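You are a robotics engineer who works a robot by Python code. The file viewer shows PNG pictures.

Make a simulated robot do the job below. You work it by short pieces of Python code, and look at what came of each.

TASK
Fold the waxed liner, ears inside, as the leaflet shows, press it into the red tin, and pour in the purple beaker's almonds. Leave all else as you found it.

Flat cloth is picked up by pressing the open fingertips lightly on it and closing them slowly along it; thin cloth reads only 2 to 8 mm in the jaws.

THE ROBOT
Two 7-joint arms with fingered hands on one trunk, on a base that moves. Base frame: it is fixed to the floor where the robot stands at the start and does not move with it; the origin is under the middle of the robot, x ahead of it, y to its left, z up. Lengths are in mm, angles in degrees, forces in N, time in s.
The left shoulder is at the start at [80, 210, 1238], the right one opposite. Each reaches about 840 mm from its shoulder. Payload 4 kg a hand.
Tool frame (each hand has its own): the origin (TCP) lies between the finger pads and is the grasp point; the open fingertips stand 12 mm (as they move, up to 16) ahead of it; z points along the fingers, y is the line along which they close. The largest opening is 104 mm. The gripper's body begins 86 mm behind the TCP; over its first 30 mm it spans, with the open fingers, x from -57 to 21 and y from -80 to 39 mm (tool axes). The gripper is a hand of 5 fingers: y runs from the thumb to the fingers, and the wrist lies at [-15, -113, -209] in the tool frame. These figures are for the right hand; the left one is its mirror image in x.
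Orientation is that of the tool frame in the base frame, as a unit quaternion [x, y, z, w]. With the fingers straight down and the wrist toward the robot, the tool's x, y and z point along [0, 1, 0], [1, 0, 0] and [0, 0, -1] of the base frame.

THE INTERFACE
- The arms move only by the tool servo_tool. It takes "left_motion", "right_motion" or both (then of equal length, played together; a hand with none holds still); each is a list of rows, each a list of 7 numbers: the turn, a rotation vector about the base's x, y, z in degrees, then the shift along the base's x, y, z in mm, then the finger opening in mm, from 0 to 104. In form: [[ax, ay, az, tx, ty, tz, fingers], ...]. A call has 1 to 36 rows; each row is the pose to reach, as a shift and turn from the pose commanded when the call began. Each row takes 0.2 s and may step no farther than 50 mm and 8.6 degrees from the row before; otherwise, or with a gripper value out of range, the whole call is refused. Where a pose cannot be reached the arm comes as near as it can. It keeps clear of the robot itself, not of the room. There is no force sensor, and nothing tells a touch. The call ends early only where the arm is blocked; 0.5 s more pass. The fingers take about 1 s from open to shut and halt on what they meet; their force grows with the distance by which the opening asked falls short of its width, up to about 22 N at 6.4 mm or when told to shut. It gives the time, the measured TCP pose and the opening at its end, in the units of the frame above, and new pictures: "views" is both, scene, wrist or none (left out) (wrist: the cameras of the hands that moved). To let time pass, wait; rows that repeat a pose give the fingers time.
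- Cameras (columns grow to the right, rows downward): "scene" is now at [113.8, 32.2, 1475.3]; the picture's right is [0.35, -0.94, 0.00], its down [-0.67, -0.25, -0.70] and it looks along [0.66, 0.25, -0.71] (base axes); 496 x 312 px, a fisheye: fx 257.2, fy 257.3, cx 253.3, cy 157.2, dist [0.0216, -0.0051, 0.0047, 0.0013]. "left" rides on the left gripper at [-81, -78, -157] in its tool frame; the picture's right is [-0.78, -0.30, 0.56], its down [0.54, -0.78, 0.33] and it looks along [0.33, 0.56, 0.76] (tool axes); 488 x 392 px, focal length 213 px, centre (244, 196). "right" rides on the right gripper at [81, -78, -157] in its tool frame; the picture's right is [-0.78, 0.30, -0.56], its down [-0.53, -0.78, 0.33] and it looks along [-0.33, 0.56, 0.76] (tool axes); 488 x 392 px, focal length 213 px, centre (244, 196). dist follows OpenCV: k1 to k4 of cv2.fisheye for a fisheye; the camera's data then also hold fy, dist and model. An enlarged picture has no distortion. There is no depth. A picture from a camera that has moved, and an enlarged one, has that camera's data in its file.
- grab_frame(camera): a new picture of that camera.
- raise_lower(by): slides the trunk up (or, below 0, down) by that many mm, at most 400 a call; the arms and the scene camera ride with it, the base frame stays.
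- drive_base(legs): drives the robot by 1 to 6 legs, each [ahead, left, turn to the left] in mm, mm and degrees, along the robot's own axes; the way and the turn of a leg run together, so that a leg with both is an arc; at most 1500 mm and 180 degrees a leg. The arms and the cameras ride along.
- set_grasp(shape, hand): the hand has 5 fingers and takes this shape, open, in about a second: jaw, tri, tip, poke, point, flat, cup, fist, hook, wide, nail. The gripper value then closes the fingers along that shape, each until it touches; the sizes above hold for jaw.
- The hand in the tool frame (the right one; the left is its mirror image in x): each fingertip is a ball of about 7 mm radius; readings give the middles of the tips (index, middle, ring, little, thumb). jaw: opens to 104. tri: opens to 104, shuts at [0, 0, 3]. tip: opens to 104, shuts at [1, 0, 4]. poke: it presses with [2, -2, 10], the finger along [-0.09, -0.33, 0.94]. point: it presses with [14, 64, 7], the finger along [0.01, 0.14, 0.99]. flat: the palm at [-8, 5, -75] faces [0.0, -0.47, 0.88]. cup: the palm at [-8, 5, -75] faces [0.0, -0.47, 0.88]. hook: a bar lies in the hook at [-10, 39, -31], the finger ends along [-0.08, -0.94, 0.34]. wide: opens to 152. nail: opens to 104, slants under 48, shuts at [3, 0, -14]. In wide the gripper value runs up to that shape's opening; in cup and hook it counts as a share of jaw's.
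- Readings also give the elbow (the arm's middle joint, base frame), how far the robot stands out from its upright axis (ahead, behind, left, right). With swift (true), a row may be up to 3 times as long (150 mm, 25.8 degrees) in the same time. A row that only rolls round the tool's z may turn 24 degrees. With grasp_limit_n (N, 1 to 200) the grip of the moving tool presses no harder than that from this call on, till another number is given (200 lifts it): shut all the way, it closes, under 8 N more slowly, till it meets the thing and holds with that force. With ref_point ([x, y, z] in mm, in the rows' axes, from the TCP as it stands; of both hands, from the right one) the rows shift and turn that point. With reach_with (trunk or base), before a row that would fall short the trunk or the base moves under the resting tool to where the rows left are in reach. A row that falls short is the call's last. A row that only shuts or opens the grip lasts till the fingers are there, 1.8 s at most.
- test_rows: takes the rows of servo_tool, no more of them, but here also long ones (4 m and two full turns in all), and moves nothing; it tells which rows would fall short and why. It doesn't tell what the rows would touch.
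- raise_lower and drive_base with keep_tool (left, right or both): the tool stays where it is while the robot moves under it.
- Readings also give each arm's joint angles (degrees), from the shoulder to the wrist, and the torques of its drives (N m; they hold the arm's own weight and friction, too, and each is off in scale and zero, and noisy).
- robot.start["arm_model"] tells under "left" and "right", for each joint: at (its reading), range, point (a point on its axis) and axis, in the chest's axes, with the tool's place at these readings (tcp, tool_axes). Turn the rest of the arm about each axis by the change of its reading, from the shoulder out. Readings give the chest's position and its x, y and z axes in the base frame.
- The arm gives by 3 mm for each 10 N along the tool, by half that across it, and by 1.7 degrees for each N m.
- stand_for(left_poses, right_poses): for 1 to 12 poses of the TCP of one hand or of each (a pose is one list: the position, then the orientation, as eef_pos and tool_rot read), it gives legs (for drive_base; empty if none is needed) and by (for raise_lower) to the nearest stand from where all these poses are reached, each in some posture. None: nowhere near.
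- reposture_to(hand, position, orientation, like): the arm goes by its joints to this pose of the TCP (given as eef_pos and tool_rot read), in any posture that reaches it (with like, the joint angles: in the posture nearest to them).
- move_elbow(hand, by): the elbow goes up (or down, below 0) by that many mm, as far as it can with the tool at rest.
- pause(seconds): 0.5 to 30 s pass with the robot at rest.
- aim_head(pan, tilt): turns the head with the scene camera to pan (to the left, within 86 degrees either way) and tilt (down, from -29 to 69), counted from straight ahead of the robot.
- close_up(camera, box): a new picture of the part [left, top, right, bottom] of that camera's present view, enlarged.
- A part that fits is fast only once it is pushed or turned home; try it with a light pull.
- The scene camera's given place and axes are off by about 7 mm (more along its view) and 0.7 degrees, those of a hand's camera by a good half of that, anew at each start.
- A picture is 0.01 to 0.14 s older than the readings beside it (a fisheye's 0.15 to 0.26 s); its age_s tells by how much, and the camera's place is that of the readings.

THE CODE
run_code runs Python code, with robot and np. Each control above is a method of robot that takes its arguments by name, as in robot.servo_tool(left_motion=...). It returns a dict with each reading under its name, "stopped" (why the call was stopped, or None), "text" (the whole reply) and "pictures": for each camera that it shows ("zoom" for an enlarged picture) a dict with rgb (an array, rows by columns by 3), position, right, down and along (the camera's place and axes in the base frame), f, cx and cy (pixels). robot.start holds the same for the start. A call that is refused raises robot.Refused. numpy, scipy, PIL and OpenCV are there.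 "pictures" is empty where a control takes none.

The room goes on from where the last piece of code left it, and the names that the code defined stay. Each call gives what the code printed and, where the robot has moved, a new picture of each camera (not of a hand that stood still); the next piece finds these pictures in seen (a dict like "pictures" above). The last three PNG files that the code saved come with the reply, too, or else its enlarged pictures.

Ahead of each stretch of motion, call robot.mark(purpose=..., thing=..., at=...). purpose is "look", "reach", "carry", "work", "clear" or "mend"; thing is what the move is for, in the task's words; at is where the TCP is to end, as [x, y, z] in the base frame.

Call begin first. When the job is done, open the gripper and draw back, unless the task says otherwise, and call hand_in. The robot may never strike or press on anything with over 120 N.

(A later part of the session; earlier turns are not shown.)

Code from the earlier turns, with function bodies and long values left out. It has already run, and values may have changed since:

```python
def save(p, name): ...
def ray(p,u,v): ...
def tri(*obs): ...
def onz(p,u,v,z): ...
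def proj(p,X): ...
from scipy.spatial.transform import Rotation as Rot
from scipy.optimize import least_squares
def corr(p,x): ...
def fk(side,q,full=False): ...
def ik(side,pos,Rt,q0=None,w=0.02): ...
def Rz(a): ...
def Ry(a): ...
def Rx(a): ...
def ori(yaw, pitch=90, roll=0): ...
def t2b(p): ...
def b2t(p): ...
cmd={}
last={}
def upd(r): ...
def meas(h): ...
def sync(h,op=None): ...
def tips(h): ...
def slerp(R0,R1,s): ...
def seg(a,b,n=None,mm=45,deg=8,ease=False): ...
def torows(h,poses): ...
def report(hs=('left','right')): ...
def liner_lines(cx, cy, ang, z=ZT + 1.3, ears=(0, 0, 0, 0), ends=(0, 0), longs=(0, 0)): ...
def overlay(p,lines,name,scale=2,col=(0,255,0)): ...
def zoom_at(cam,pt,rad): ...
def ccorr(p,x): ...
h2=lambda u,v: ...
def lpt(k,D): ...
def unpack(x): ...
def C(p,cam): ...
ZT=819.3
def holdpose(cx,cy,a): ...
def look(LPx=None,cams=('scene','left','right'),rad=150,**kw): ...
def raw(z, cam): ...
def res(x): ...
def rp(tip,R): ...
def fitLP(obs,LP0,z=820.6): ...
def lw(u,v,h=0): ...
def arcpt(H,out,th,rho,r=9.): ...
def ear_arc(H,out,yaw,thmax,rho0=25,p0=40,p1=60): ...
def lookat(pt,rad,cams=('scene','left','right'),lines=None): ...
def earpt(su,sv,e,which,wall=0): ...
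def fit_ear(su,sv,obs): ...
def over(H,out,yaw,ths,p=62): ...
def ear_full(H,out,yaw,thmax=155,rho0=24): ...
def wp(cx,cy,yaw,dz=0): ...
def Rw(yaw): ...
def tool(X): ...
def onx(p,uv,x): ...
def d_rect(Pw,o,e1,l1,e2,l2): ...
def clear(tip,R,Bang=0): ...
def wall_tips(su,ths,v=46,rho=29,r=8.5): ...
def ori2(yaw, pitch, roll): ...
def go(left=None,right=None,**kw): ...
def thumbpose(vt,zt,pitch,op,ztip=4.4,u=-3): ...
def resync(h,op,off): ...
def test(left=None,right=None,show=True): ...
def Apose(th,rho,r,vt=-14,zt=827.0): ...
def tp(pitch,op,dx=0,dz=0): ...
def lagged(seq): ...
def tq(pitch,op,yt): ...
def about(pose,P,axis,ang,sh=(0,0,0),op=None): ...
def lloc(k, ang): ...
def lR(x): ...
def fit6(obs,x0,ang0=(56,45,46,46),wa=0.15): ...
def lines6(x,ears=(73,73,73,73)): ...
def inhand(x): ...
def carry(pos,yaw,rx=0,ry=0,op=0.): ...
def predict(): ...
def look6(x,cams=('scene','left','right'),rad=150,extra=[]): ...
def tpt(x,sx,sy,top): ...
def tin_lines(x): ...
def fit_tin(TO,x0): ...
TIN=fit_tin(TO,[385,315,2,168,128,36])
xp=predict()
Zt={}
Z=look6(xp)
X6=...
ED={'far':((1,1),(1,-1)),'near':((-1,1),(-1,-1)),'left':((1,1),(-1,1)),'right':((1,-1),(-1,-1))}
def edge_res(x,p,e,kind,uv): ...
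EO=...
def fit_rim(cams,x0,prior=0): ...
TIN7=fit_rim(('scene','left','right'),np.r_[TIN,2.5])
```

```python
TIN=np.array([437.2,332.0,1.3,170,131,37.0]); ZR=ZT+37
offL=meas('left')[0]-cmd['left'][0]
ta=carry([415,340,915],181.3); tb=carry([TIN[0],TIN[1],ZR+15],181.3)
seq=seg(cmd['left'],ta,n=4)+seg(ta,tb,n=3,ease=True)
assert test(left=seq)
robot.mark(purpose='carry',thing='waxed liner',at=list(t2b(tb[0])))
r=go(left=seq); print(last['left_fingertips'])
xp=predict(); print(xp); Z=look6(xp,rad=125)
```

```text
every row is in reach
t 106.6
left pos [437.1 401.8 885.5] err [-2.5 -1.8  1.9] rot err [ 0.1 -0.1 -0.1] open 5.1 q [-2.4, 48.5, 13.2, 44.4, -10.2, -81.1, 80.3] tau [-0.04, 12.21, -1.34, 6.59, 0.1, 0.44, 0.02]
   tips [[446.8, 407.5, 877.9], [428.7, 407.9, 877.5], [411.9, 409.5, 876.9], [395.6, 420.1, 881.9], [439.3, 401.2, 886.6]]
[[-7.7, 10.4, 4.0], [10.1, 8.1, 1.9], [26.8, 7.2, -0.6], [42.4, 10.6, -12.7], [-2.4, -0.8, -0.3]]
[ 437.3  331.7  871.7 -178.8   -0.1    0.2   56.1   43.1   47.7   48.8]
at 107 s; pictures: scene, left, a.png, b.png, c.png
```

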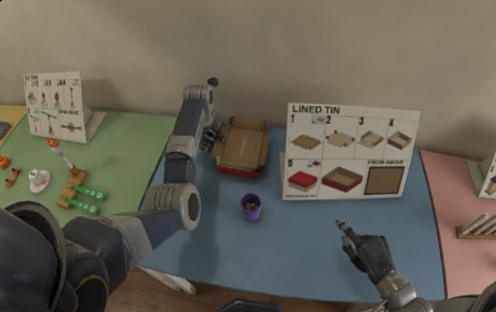

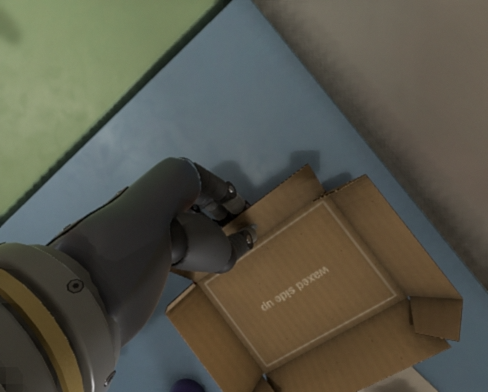

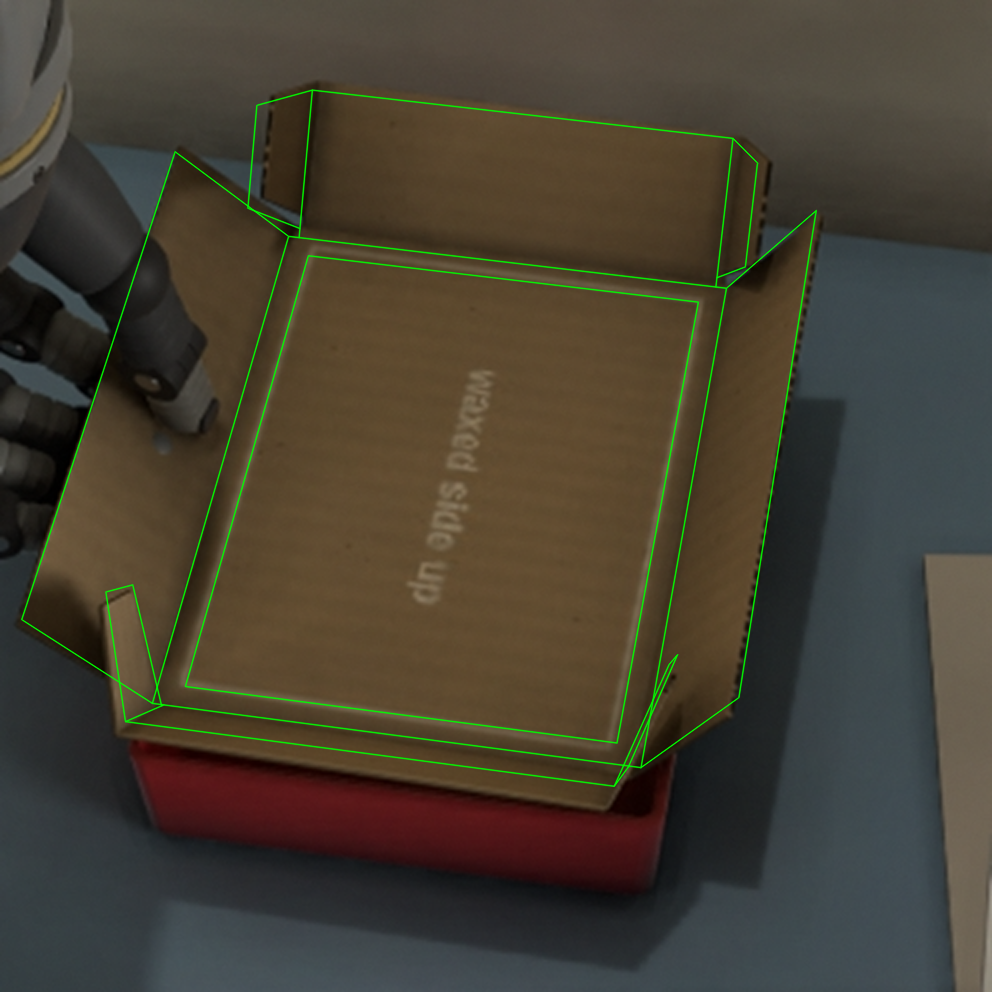

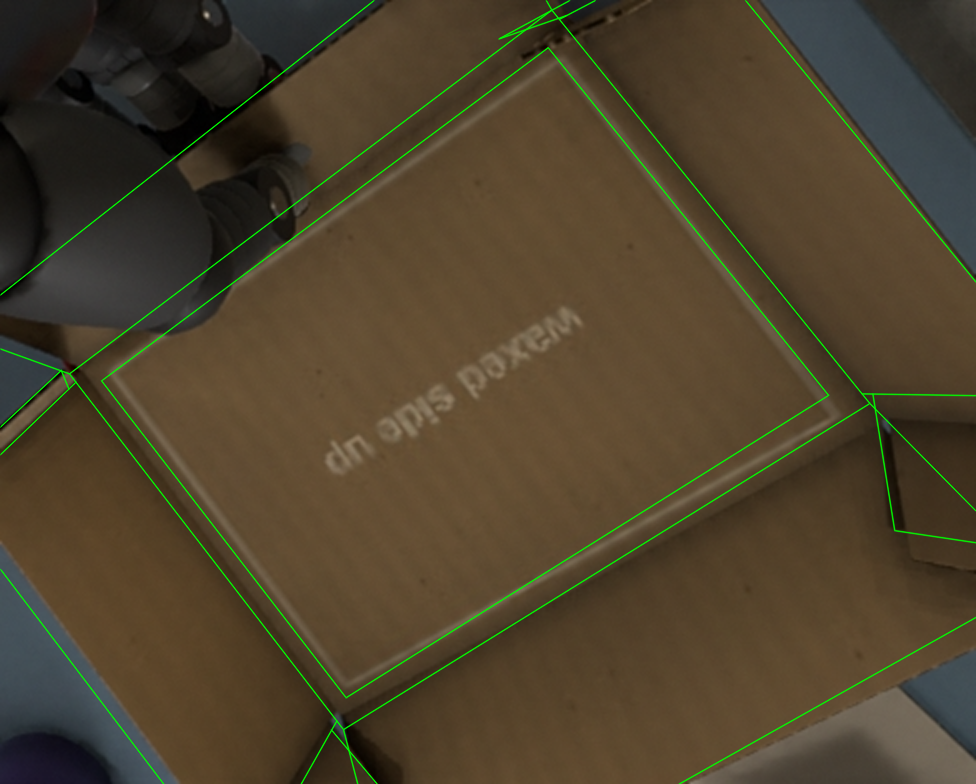

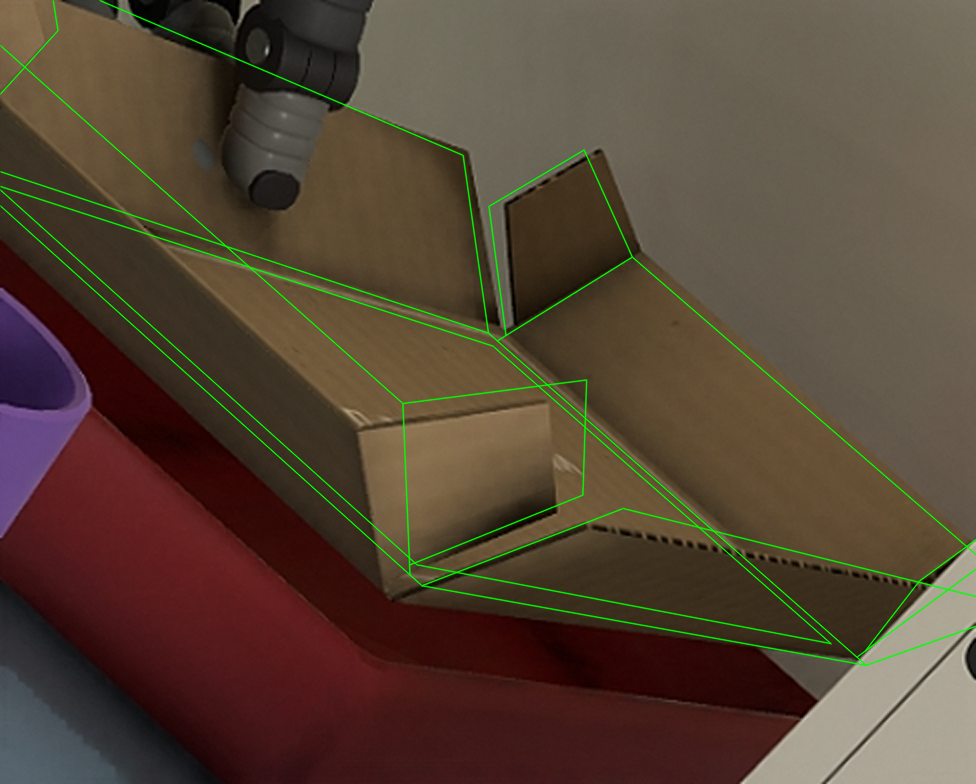

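```python
T7=np.r_[TIN,2.3]
def fr(d):
    p=ccorr(Zt['right'],np.r_[0,0,0,d])
    return np.r_[[edge_res(T7,p,e,k,uv) for c_,e,k,U in EO if c_=='right' for uv in U],d*1.5]
sr=least_squares(fr,np.zeros(3)); dR=np.r_[0,0,0,sr.x]; print(np.round(sr.x,2),sr.fun)
O6=[(Z['scene'],{('p',-1,-1):(311,249),('p',-1,1):(701,299),('p',1,1):(613,751),('p',1,-1):(181,690),('L',-1,-1):(181,147),('L',-1,1):(823,216),('L',1,1):(731,715),('L',1,-1):(17,623),('E',1,-1):(118,735),('E',1,1):(608,809),('E',-1,-1):(319,81),('E',-1,1):(743,137)}),
 (Z['left'],{('p',-1,-1):(561,58),('p',-1,1):(836,415),('p',1,1):(347,685),('p',1,-1):(113,374)}),
 (ccorr(Z['right'],dR),{('h',1,1):(394,600),('L',1,1):(592,526),('E',1,1):(357,430),('L',-1,-1):(468,151),('E',-1,-1):(641,252)})]
Xa=fit6(O6,xp[:6]); Xb=fit6(O6[:2],xp[:6]); Xc=fit6([O6[0],O6[2]],xp[:6]); Xd=fit6(O6[1:],xp[:6],wa=1)
overlay(Z['scene'],lines6(Xa)+tin_lines(TIN),'a.png'); overlay(O6[2][0],lines6(Xa)+tin_lines(TIN),'b.png')
```

```text
[-0.2  0.1 -0.2] [-3.  -3.3  1.9  2.2  3.5  5.4 -4.9 -4.1 -8.5 -6.2  7.6  6.8 -0.3  0.1
 -0.3]
pose [ 438.1  331.   870.1 -179.9   -0.4    2.4] walls B,A,+u,-u [55.6 40.9 45.5 44.8] rms 1.72
pose [ 437.3  331.   871.5 -179.9   -0.2    2.3] walls B,A,+u,-u [56.6 41.7 46.6 50.2] rms 1.27
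pose [ 439.7  332.1  868.7 -179.8   -0.3    2.2] walls B,A,+u,-u [55.2 42.  45.2 46.4] rms 0.69
pose [ 436.9  329.6  869.6 -180.     0.4    2.6] walls B,A,+u,-u [55.  43.3 45.3 46.2] rms 1.03
at 107 s; pictures: a.png, b.png
```

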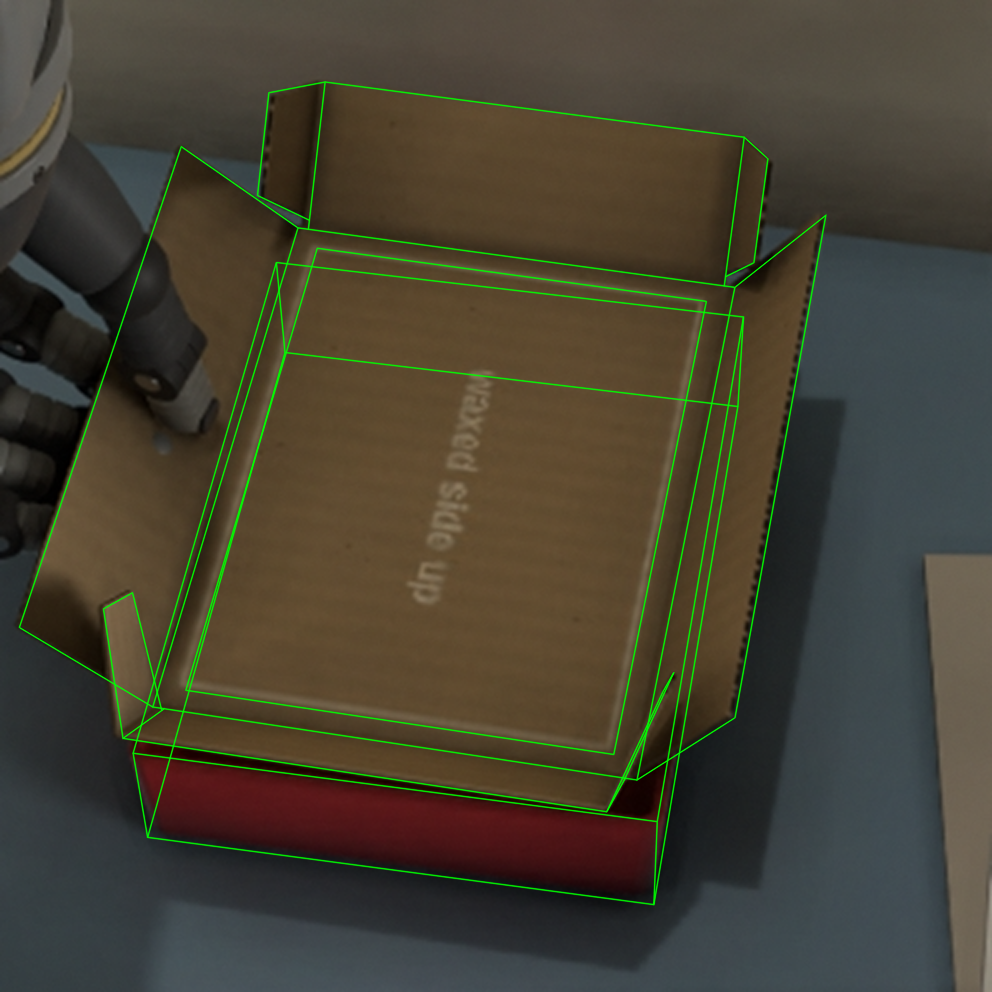

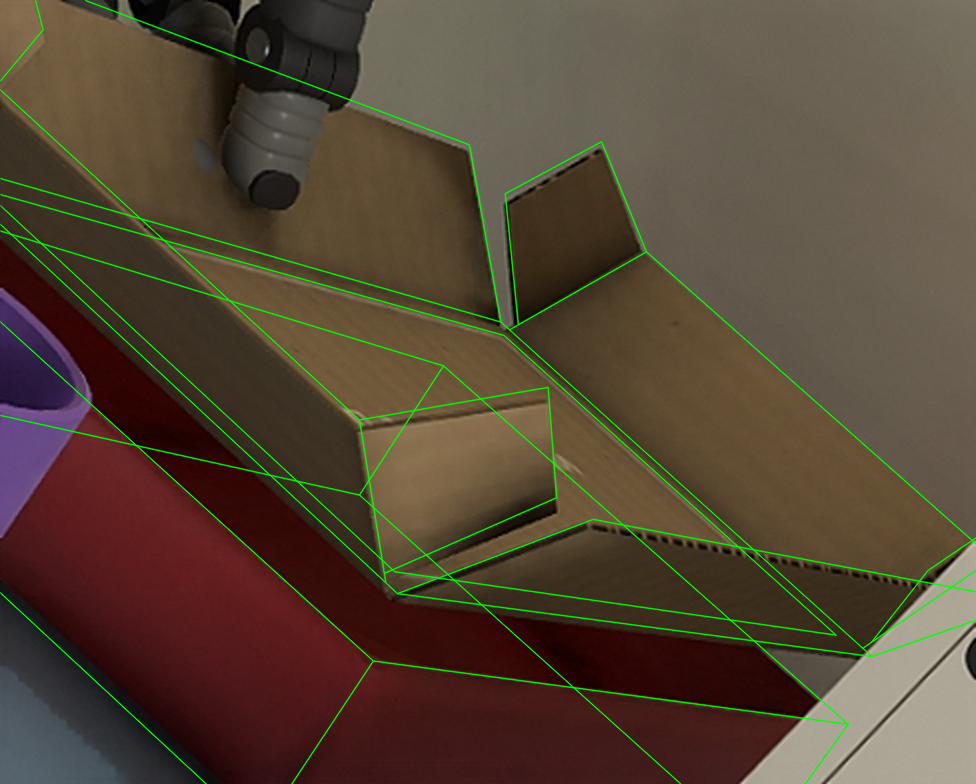

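```python
X6=Xa.copy(); X6[:3]=[438.2,331.3,869.5]; LH=inhand(X6); offL=meas('left')[0]-cmd['left'][0]
tb=carry([TIN[0],TIN[1],ZR+6],181.3); tc=carry([TIN[0],TIN[1],ZR-0.5],181.3)
robot.mark(purpose='carry',thing='waxed liner',at=list(t2b(tc[0])))
r=go(left=seg(cmd['left'],tb,n=2)+seg(tb,tc,n=2)); print(last['left_fingertips'])
xp=predict(); print(xp)
def look6(x,cams=('scene','left','right'),rad=150,extra=[]):
    Z={}
    for cam,nm in zip(cams,('a.png','b.png','c.png')):
        Z[cam]=C(zoom_at(cam,x[:3]+[0,0,5],rad),cam)
        if cam=='right': Z[cam]=ccorr(Z[cam],dR)
        overlay(Z[cam],lines6(x)+extra,nm)
    return Z
Z=look6(xp,rad=125)
```

```text
t 107.6
left pos [435.9 402.5 871. ] err [-1.9 -1.9  1.6] rot err [ 0.2 -0.1  0.1] open 4.9 q [-1.9, 50.2, 13.3, 39.3, -10.8, -79.9, 81.8] tau [0.43, 12.09, -1.07, 6.38, 0.14, 0.31, -0.05]
   tips [[442.2, 408.6, 863.4], [427.0, 408.3, 863.4], [410.2, 409.6, 863.4], [393.9, 419.9, 868.9], [438.2, 401.9, 872.1]]
[[-4.9, 10.0, 3.3], [10.1, 8.1, 1.9], [26.8, 7.2, -0.6], [42.4, 10.6, -12.7], [-2.4, -0.8, -0.3]]
[ 438.   332.   855.3 -178.6   -0.1    0.1   55.6   40.9   45.5   44.8]
at 108 s; pictures: scene, left, a.png, b.png, c.png
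```

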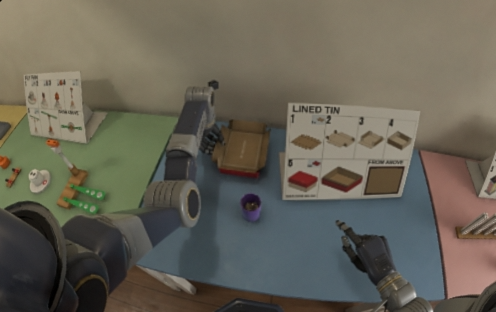

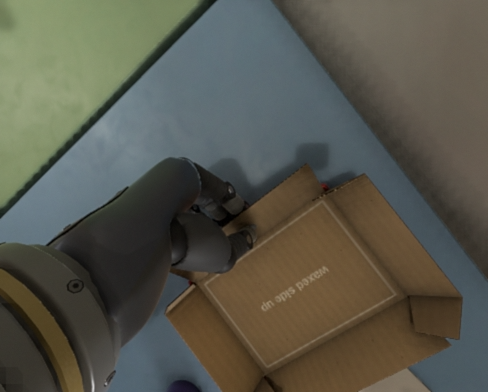

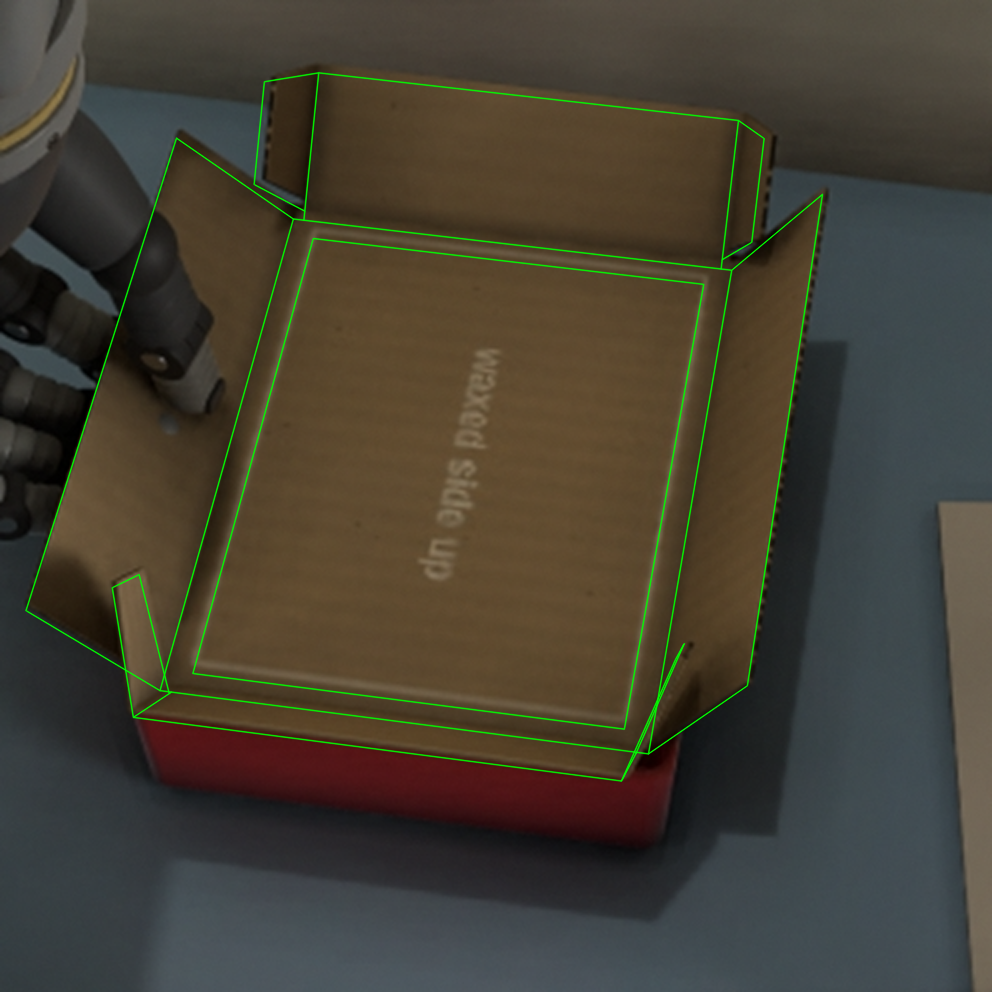

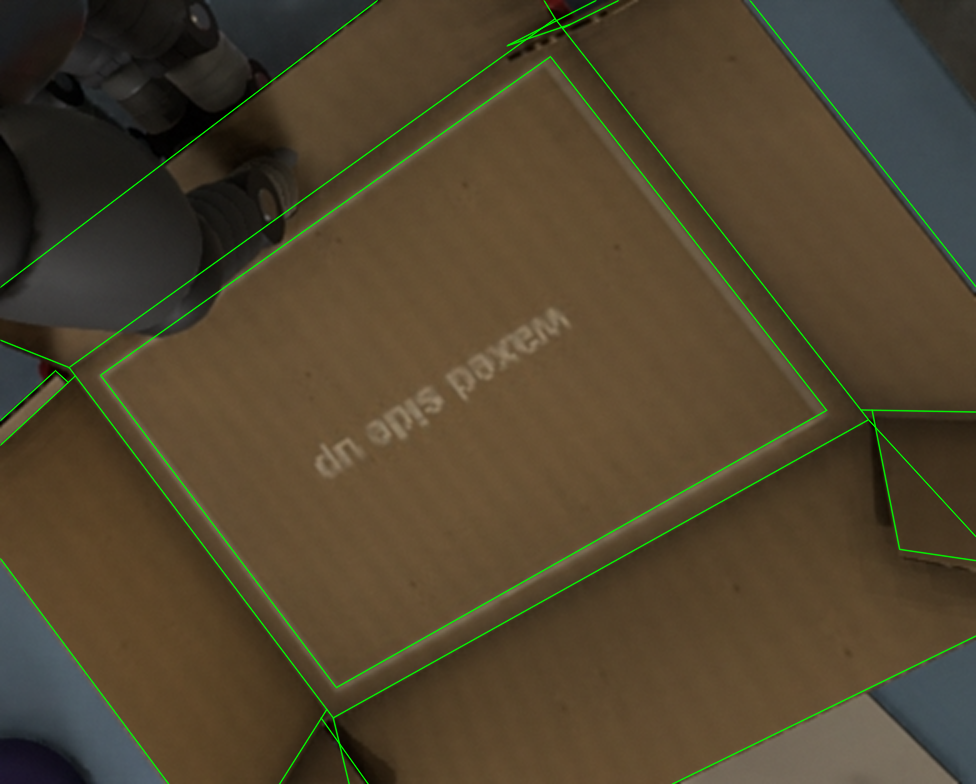

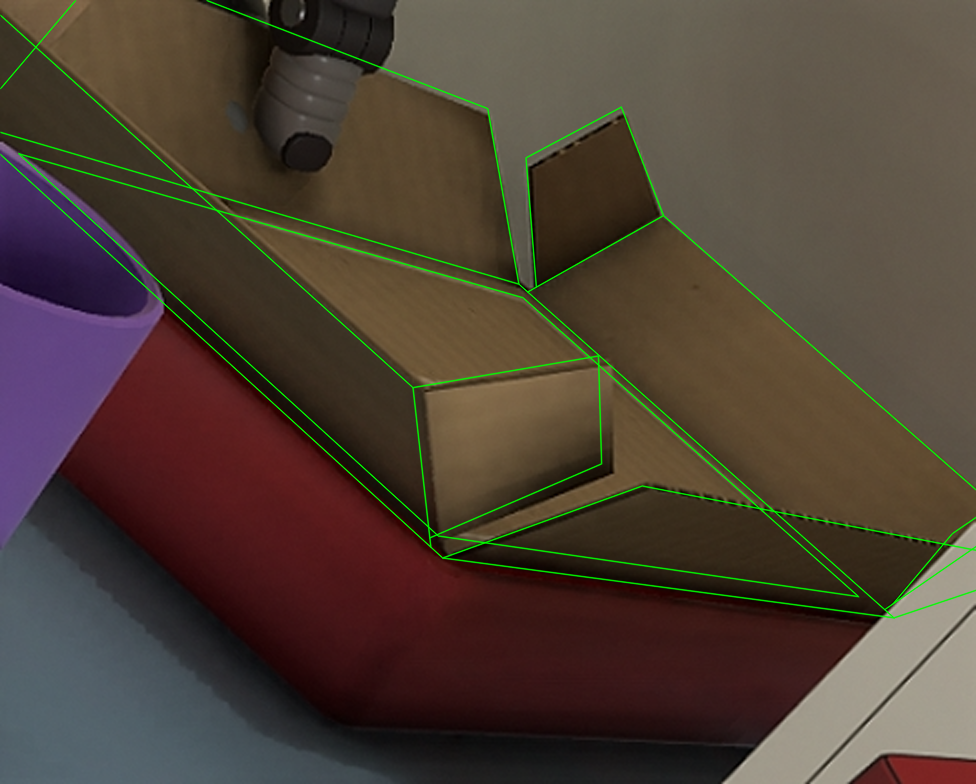

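```python
import inspect
print(cmd['left'], meas('left'))
print(tips('left'))
```

```text
[array([437.8, 404.4, 869.4]), array([[-1. ,  0.1,  0.1],
       [ 0. ,  0.8, -0.6],
       [-0.1, -0.6, -0.8]]), 0.0] (array([435.9, 402.5, 871. ]), array([[-1. ,  0.1,  0.1],
       [ 0. ,  0.8, -0.6],
       [-0.1, -0.6, -0.8]]))
[[442.2 408.6 863.4]
 [427.  408.3 863.4]
 [410.2 409.6 863.4]
 [393.9 419.9 868.9]
 [438.2 401.9 872.1]]
at 108 s; pictures: none, as the robot has not moved
```

```python
xp=predict(); print(xp)
Z=look6(xp,rad=130,extra=tin_lines(TIN))
for cam,nm in zip(('scene','left','right'),('a.png','b.png','c.png')):
    overlay(Z[cam],[],nm)
```

```text
[ 438.   332.   855.3 -178.6   -0.1    0.1   55.6   40.9   45.5   44.8]
at 108 s; pictures: a.png, b.png, c.png
```

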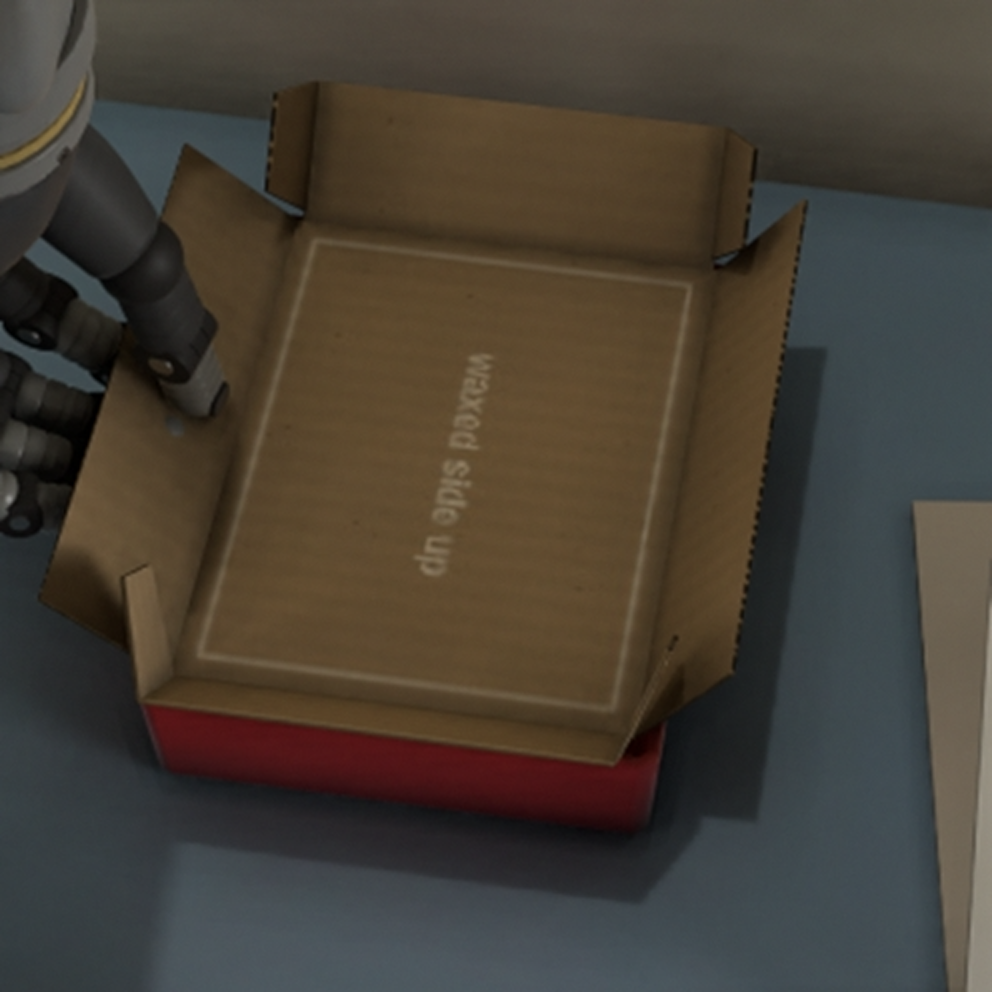

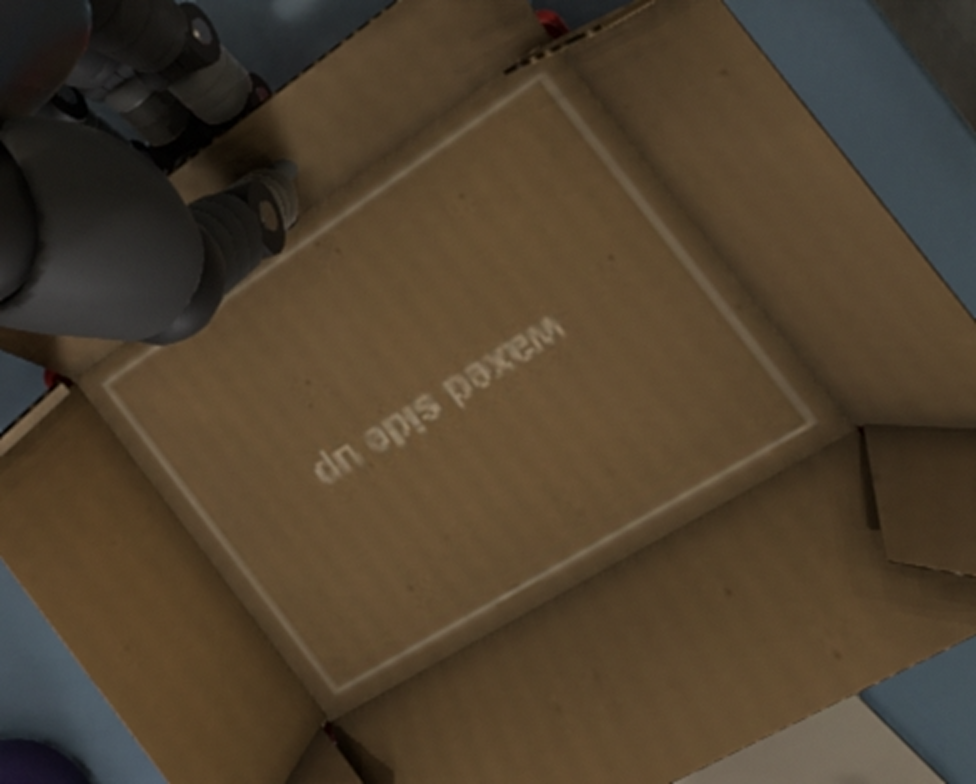

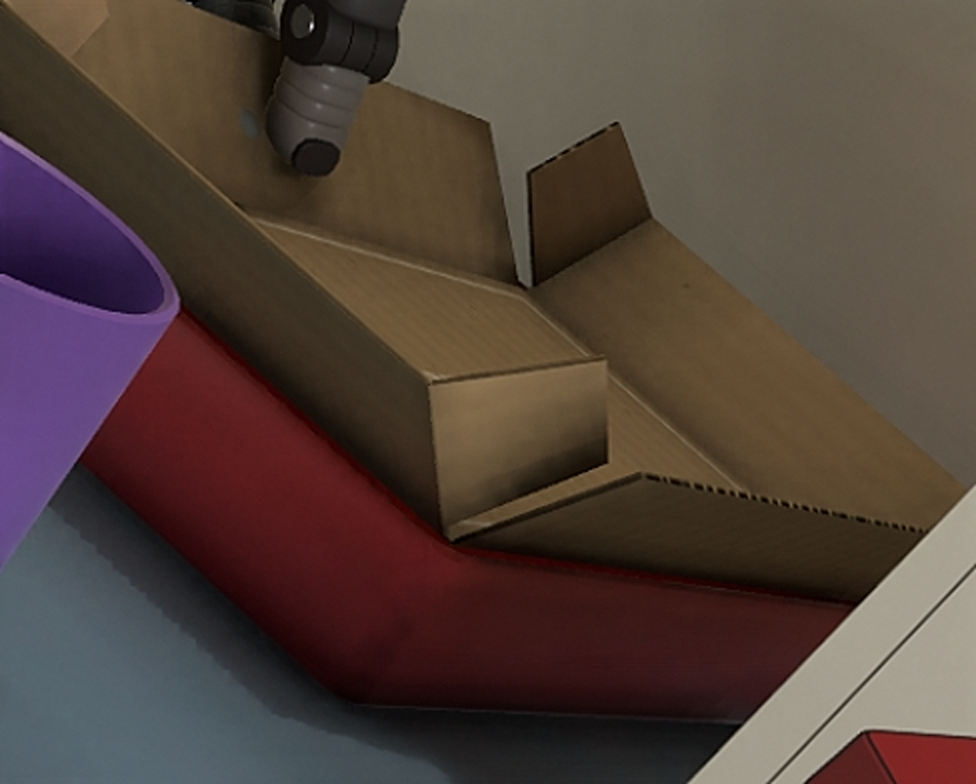

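```python
z=zoom_at('right',[356,270,856],35); overlay(z,[],'a.png')
z=zoom_at('scene',[518,272,856],35); overlay(z,[],'b.png')
z=zoom_at('left',[518,394,856],30); overlay(z,[],'c.png')
```

```text
at 108 s; pictures: a.png, b.png, c.png
```

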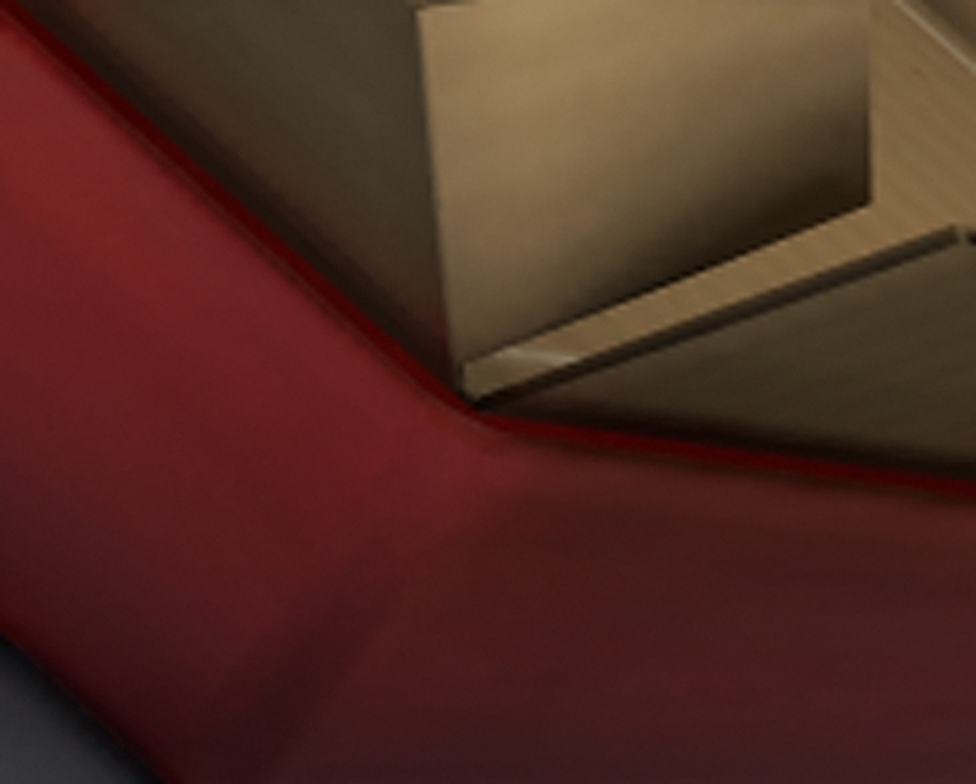

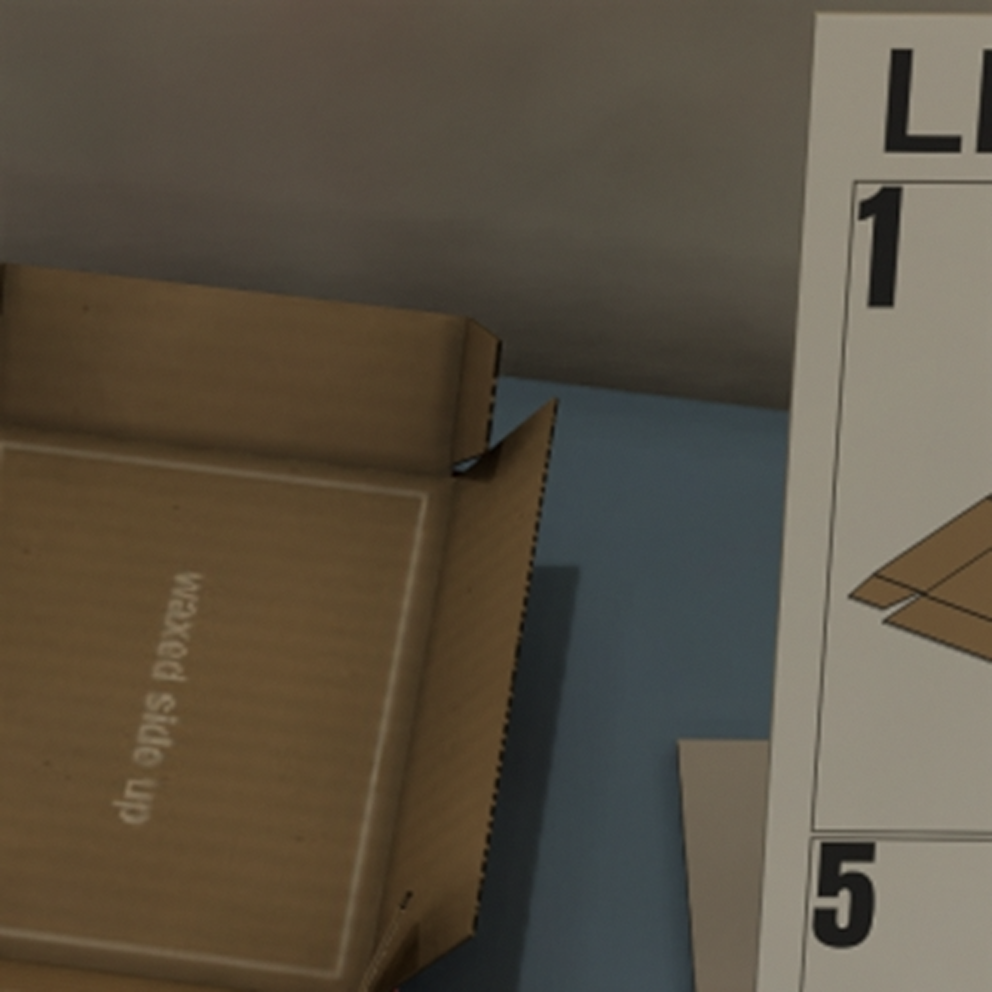

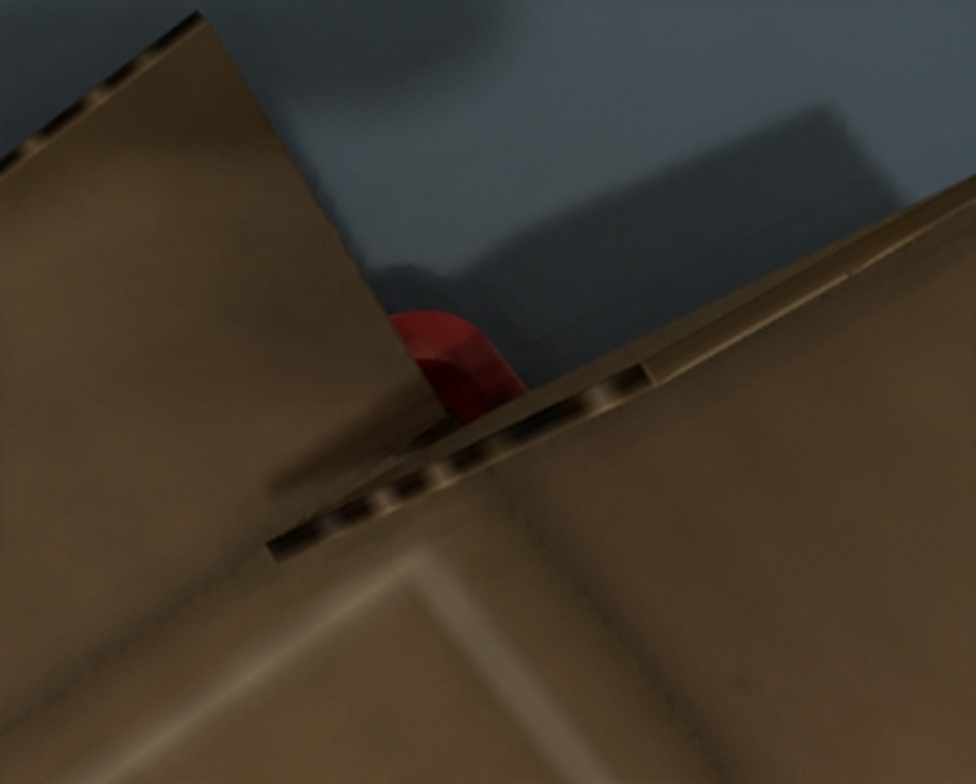

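```python
c=cmd['left']
a1=[c[0]+[0,0,-0.5],c[1],14.]
a2=[c[0]+[0,1,0],c[1],30.]
a3=[c[0]+[0,14,12],c[1],32.]
a4=[c[0]+[0,29,30],c[1],36.]
Rp=ori(1.3)
goal=[np.array([437.5,327,915.])-offL,Rp,92.]
# flowing arc from a4 to goal
P0=a4[0];P1=P0+[0,18,60];P2=goal[0]+[0,10,70];P3=goal[0]
rows=[a1,a2,a3,a4]
N=13
for i in range(1,N+1):
    s=i/N
    p=(1-s)**3*P0+3*(1-s)**2*s*P1+3*(1-s)*s*s*P2+s**3*P3
    rows.append([p,slerp(c[1],Rp,s),36+(92-36)*s])
for r in rows:
    op=r[2]; tp=np.array([[-6,op/2+7,4],[28,op/2+8,0],[43,op/2+6,-15],[0,-op/2-8,3]])@r[1].T+r[0]+offL
    print(r[0].round(0),op,tp.round(0).tolist())
print(np.degrees(Rot.from_matrix(Rp@c[1].T).magnitude())/N)
test(left=rows)
```

```text
[438. 404. 869.] 14.0 [[443.0, 411.0, 861.0], [409.0, 416.0, 858.0], [393.0, 423.0, 869.0], [434.0, 389.0, 877.0]]
[438. 405. 869.] 30.0 [[444.0, 419.0, 856.0], [410.0, 423.0, 854.0], [394.0, 431.0, 865.0], [433.0, 383.0, 882.0]]
[438. 418. 881.] 32.0 [[444.0, 433.0, 868.0], [410.0, 437.0, 866.0], [394.0, 445.0, 877.0], [433.0, 395.0, 895.0]]
[438. 433. 899.] 36.0 [[444.0, 449.0, 885.0], [411.0, 454.0, 882.0], [394.0, 461.0, 893.0], [433.0, 409.0, 914.0]]
[438. 435. 913.] 40.30769230769231 [[447.0, 453.0, 898.0], [414.0, 461.0, 895.0], [398.0, 470.0, 906.0], [429.0, 409.0, 927.0]]
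[438. 433. 924.] 44.61538461538461 [[451.0, 452.0, 910.0], [419.0, 463.0, 906.0], [403.0, 474.0, 917.0], [426.0, 405.0, 938.0]]
[438. 428. 934.] 48.92307692307692 [[454.0, 447.0, 920.0], [424.0, 462.0, 917.0], [410.0, 473.0, 928.0], [422.0, 399.0, 948.0]]
[438. 420. 943.] 53.23076923076923 [[458.0, 439.0, 929.0], [430.0, 458.0, 925.0], [416.0, 470.0, 937.0], [418.0, 390.0, 956.0]]
[439. 409. 949.] 57.53846153846154 [[462.0, 428.0, 937.0], [436.0, 450.0, 933.0], [424.0, 463.0, 944.0], [413.0, 380.0, 961.0]]
[439. 398. 954.] 61.84615384615385 [[467.0, 416.0, 942.0], [443.0, 440.0, 939.0], [432.0, 454.0, 950.0], [409.0, 369.0, 964.0]]
[439. 385. 956.] 66.15384615384616 [[471.0, 402.0, 945.0], [450.0, 429.0, 942.0], [440.0, 443.0, 954.0], [405.0, 358.0, 965.0]]
[439. 373. 956.] 70.46153846153847 [[475.0, 387.0, 946.0], [458.0, 416.0, 944.0], [449.0, 431.0, 957.0], [400.0, 348.0, 963.0]]
[440. 360. 953.] 74.76923076923077 [[479.0, 372.0, 945.0], [465.0, 403.0, 944.0], [457.0, 418.0, 957.0], [396.0, 339.0, 959.0]]
[440. 349. 947.] 79.07692307692308 [[483.0, 357.0, 941.0], [472.0, 389.0, 941.0], [466.0, 405.0, 954.0], [393.0, 331.0, 951.0]]
[440. 340. 939.] 83.38461538461539 [[486.0, 343.0, 934.0], [479.0, 377.0, 935.0], [474.0, 392.0, 949.0], [389.0, 326.0, 941.0]]
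[440. 333. 928.] 87.6923076923077 [[489.0, 332.0, 924.0], [485.0, 366.0, 927.0], [482.0, 381.0, 941.0], [386.0, 324.0, 928.0]]
[440. 329. 913.] 92.0 [[491.0, 322.0, 911.0], [491.0, 356.0, 915.0], [489.0, 371.0, 930.0], [384.0, 326.0, 912.0]]
6.928057456944643
every row is in reach
at 108 s; pictures: scene
```

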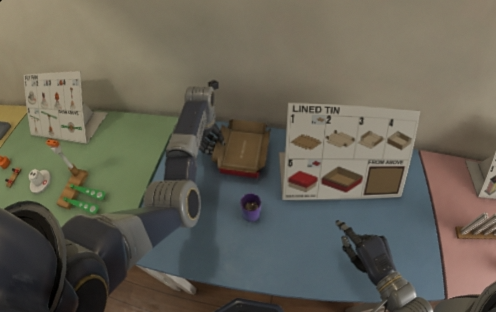

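```python
robot.mark(purpose='clear',thing='waxed liner',at=t2b(a4[0]).tolist())
r=go(left=rows[:4],views='none') if False else None
robot.mark(purpose='reach',thing='waxed liner (let go of its wall, come over its base to press it in)',at=t2b(goal[0]).tolist())
r=go(left=rows)
Z=look6(xp,rad=130,extra=tin_lines(TIN))
for cam,nm in zip(('scene','left','right'),('a.png','b.png','c.png')):
    overlay(Z[cam],[],nm)
```

```text
t 112.5
left pos [437.9 326.6 914.1] err [-2.2 -2.2  1. ] rot err [-0.1 -0.1 -0.1] open 91.5 q [-3.7, 37.6, -7.9, 63.6, -3.0, -64.6, 13.3] tau [0.21, 11.09, 0.01, 6.8, 0.01, 0.87, 0.01]
   tips [[490.6, 322.0, 910.2], [489.8, 339.4, 909.9], [490.9, 355.1, 914.0], [489.5, 370.4, 930.7], [384.1, 325.4, 911.3]]
at 113 s; pictures: scene, left, a.png, b.png, c.png
```

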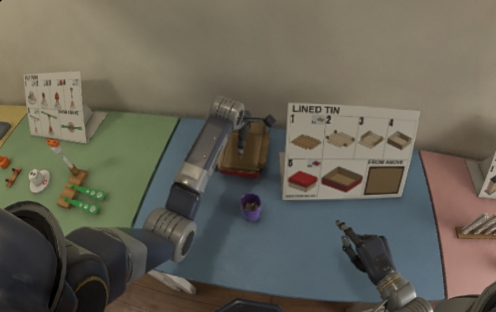

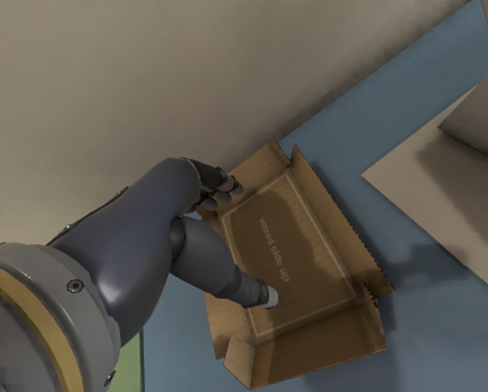

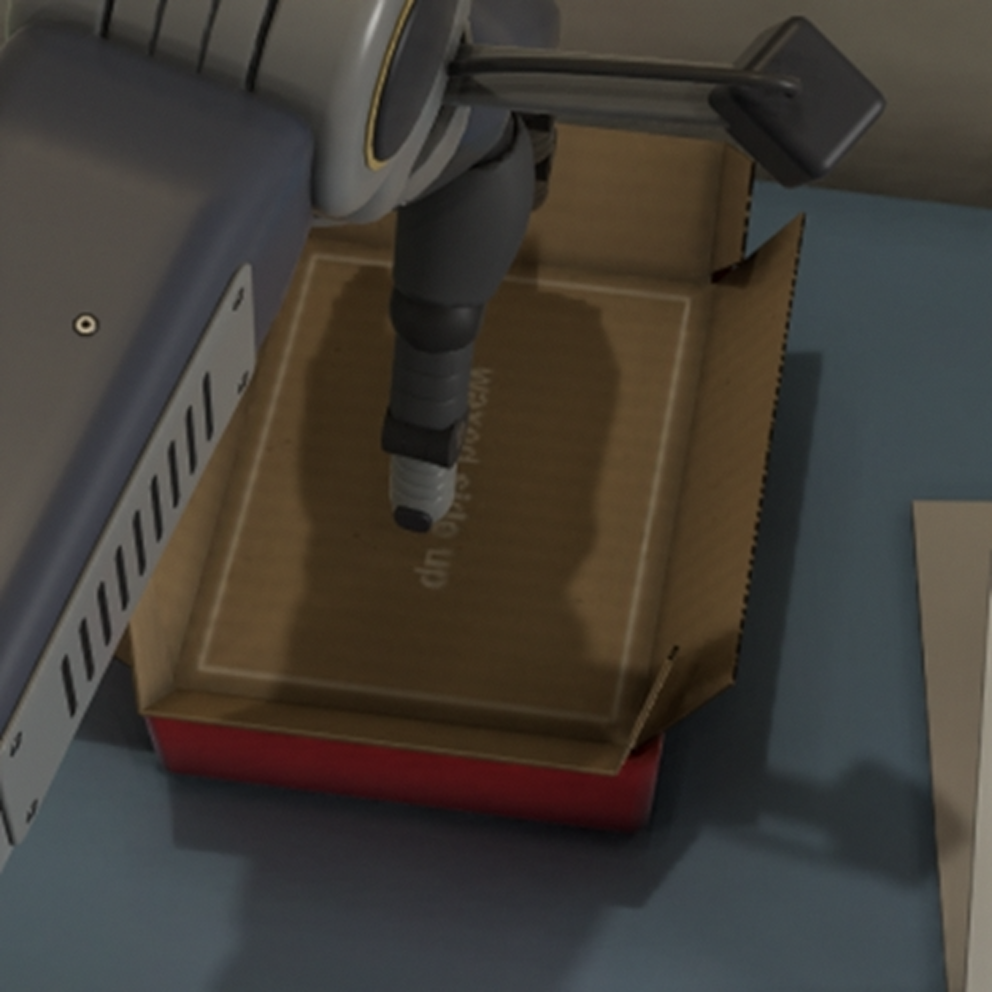

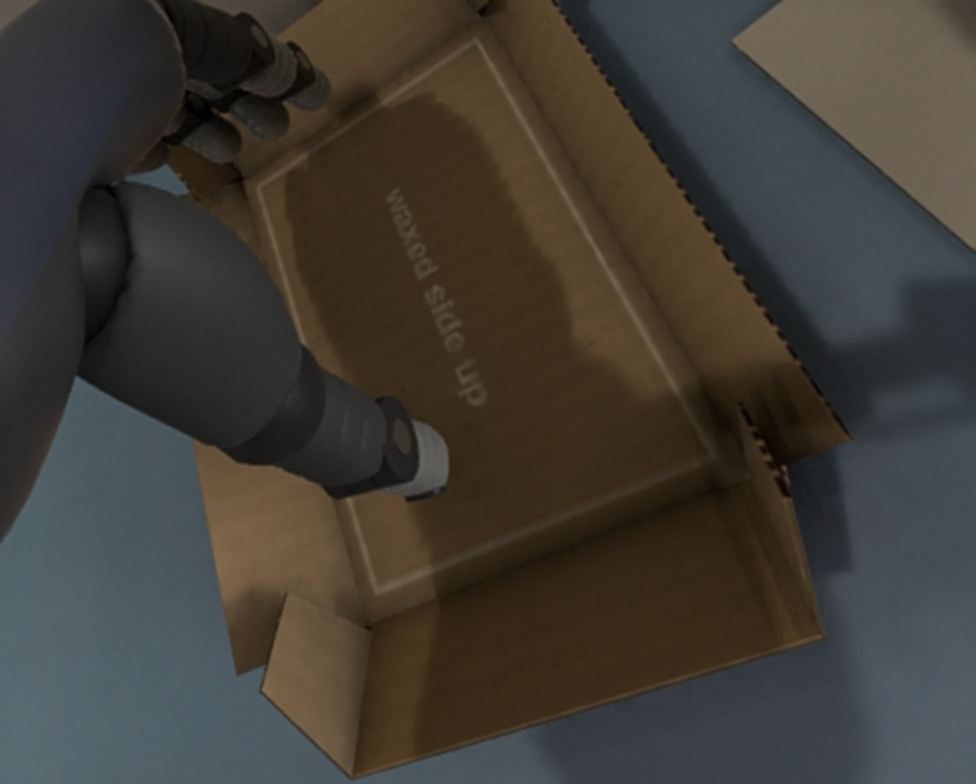

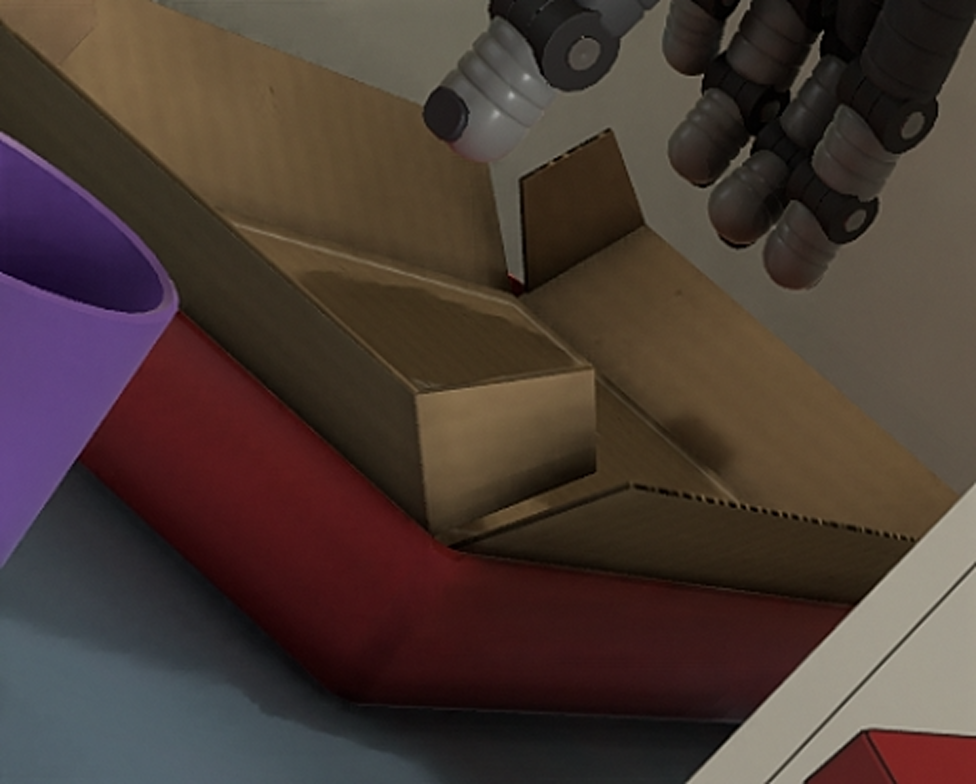

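```python
obs=[(Z['scene'],{('p',-1,-1):(312,254),('p',-1,1):(690,298),('p',1,1):(615,720),('p',1,-1):(199,665)}),
     (Z['left'],{('p',-1,-1):(257,186),('p',-1,1):(477,39),('p',1,1):(713,457),('p',1,-1):(378,592)})]
X7=fit6(obs,xp[:6])
for o in obs: fit6([o],xp[:6])
z=zoom_at('right',[356,270,856],35); overlay(z,[],'a.png')
z=zoom_at('left',[356,270,866],40); overlay(z,[],'b.png')
z=zoom_at('left',[518,272,866],40); overlay(z,[],'c.png')
```

```text
pose [ 437.3  332.   854.8 -178.5   -0.1   -0.6] walls B,A,+u,-u [56. 45. 46. 46.] rms 0.96
pose [ 437.3  331.5  855.1 -178.4   -0.5   -0.7] walls B,A,+u,-u [56. 45. 46. 46.] rms 0.21
pose [ 437.3  333.6  852.1 -178.7   -0.1    0.8] walls B,A,+u,-u [56. 45. 46. 46.] rms 0.24
at 113 s; pictures: a.png, b.png, c.png
```

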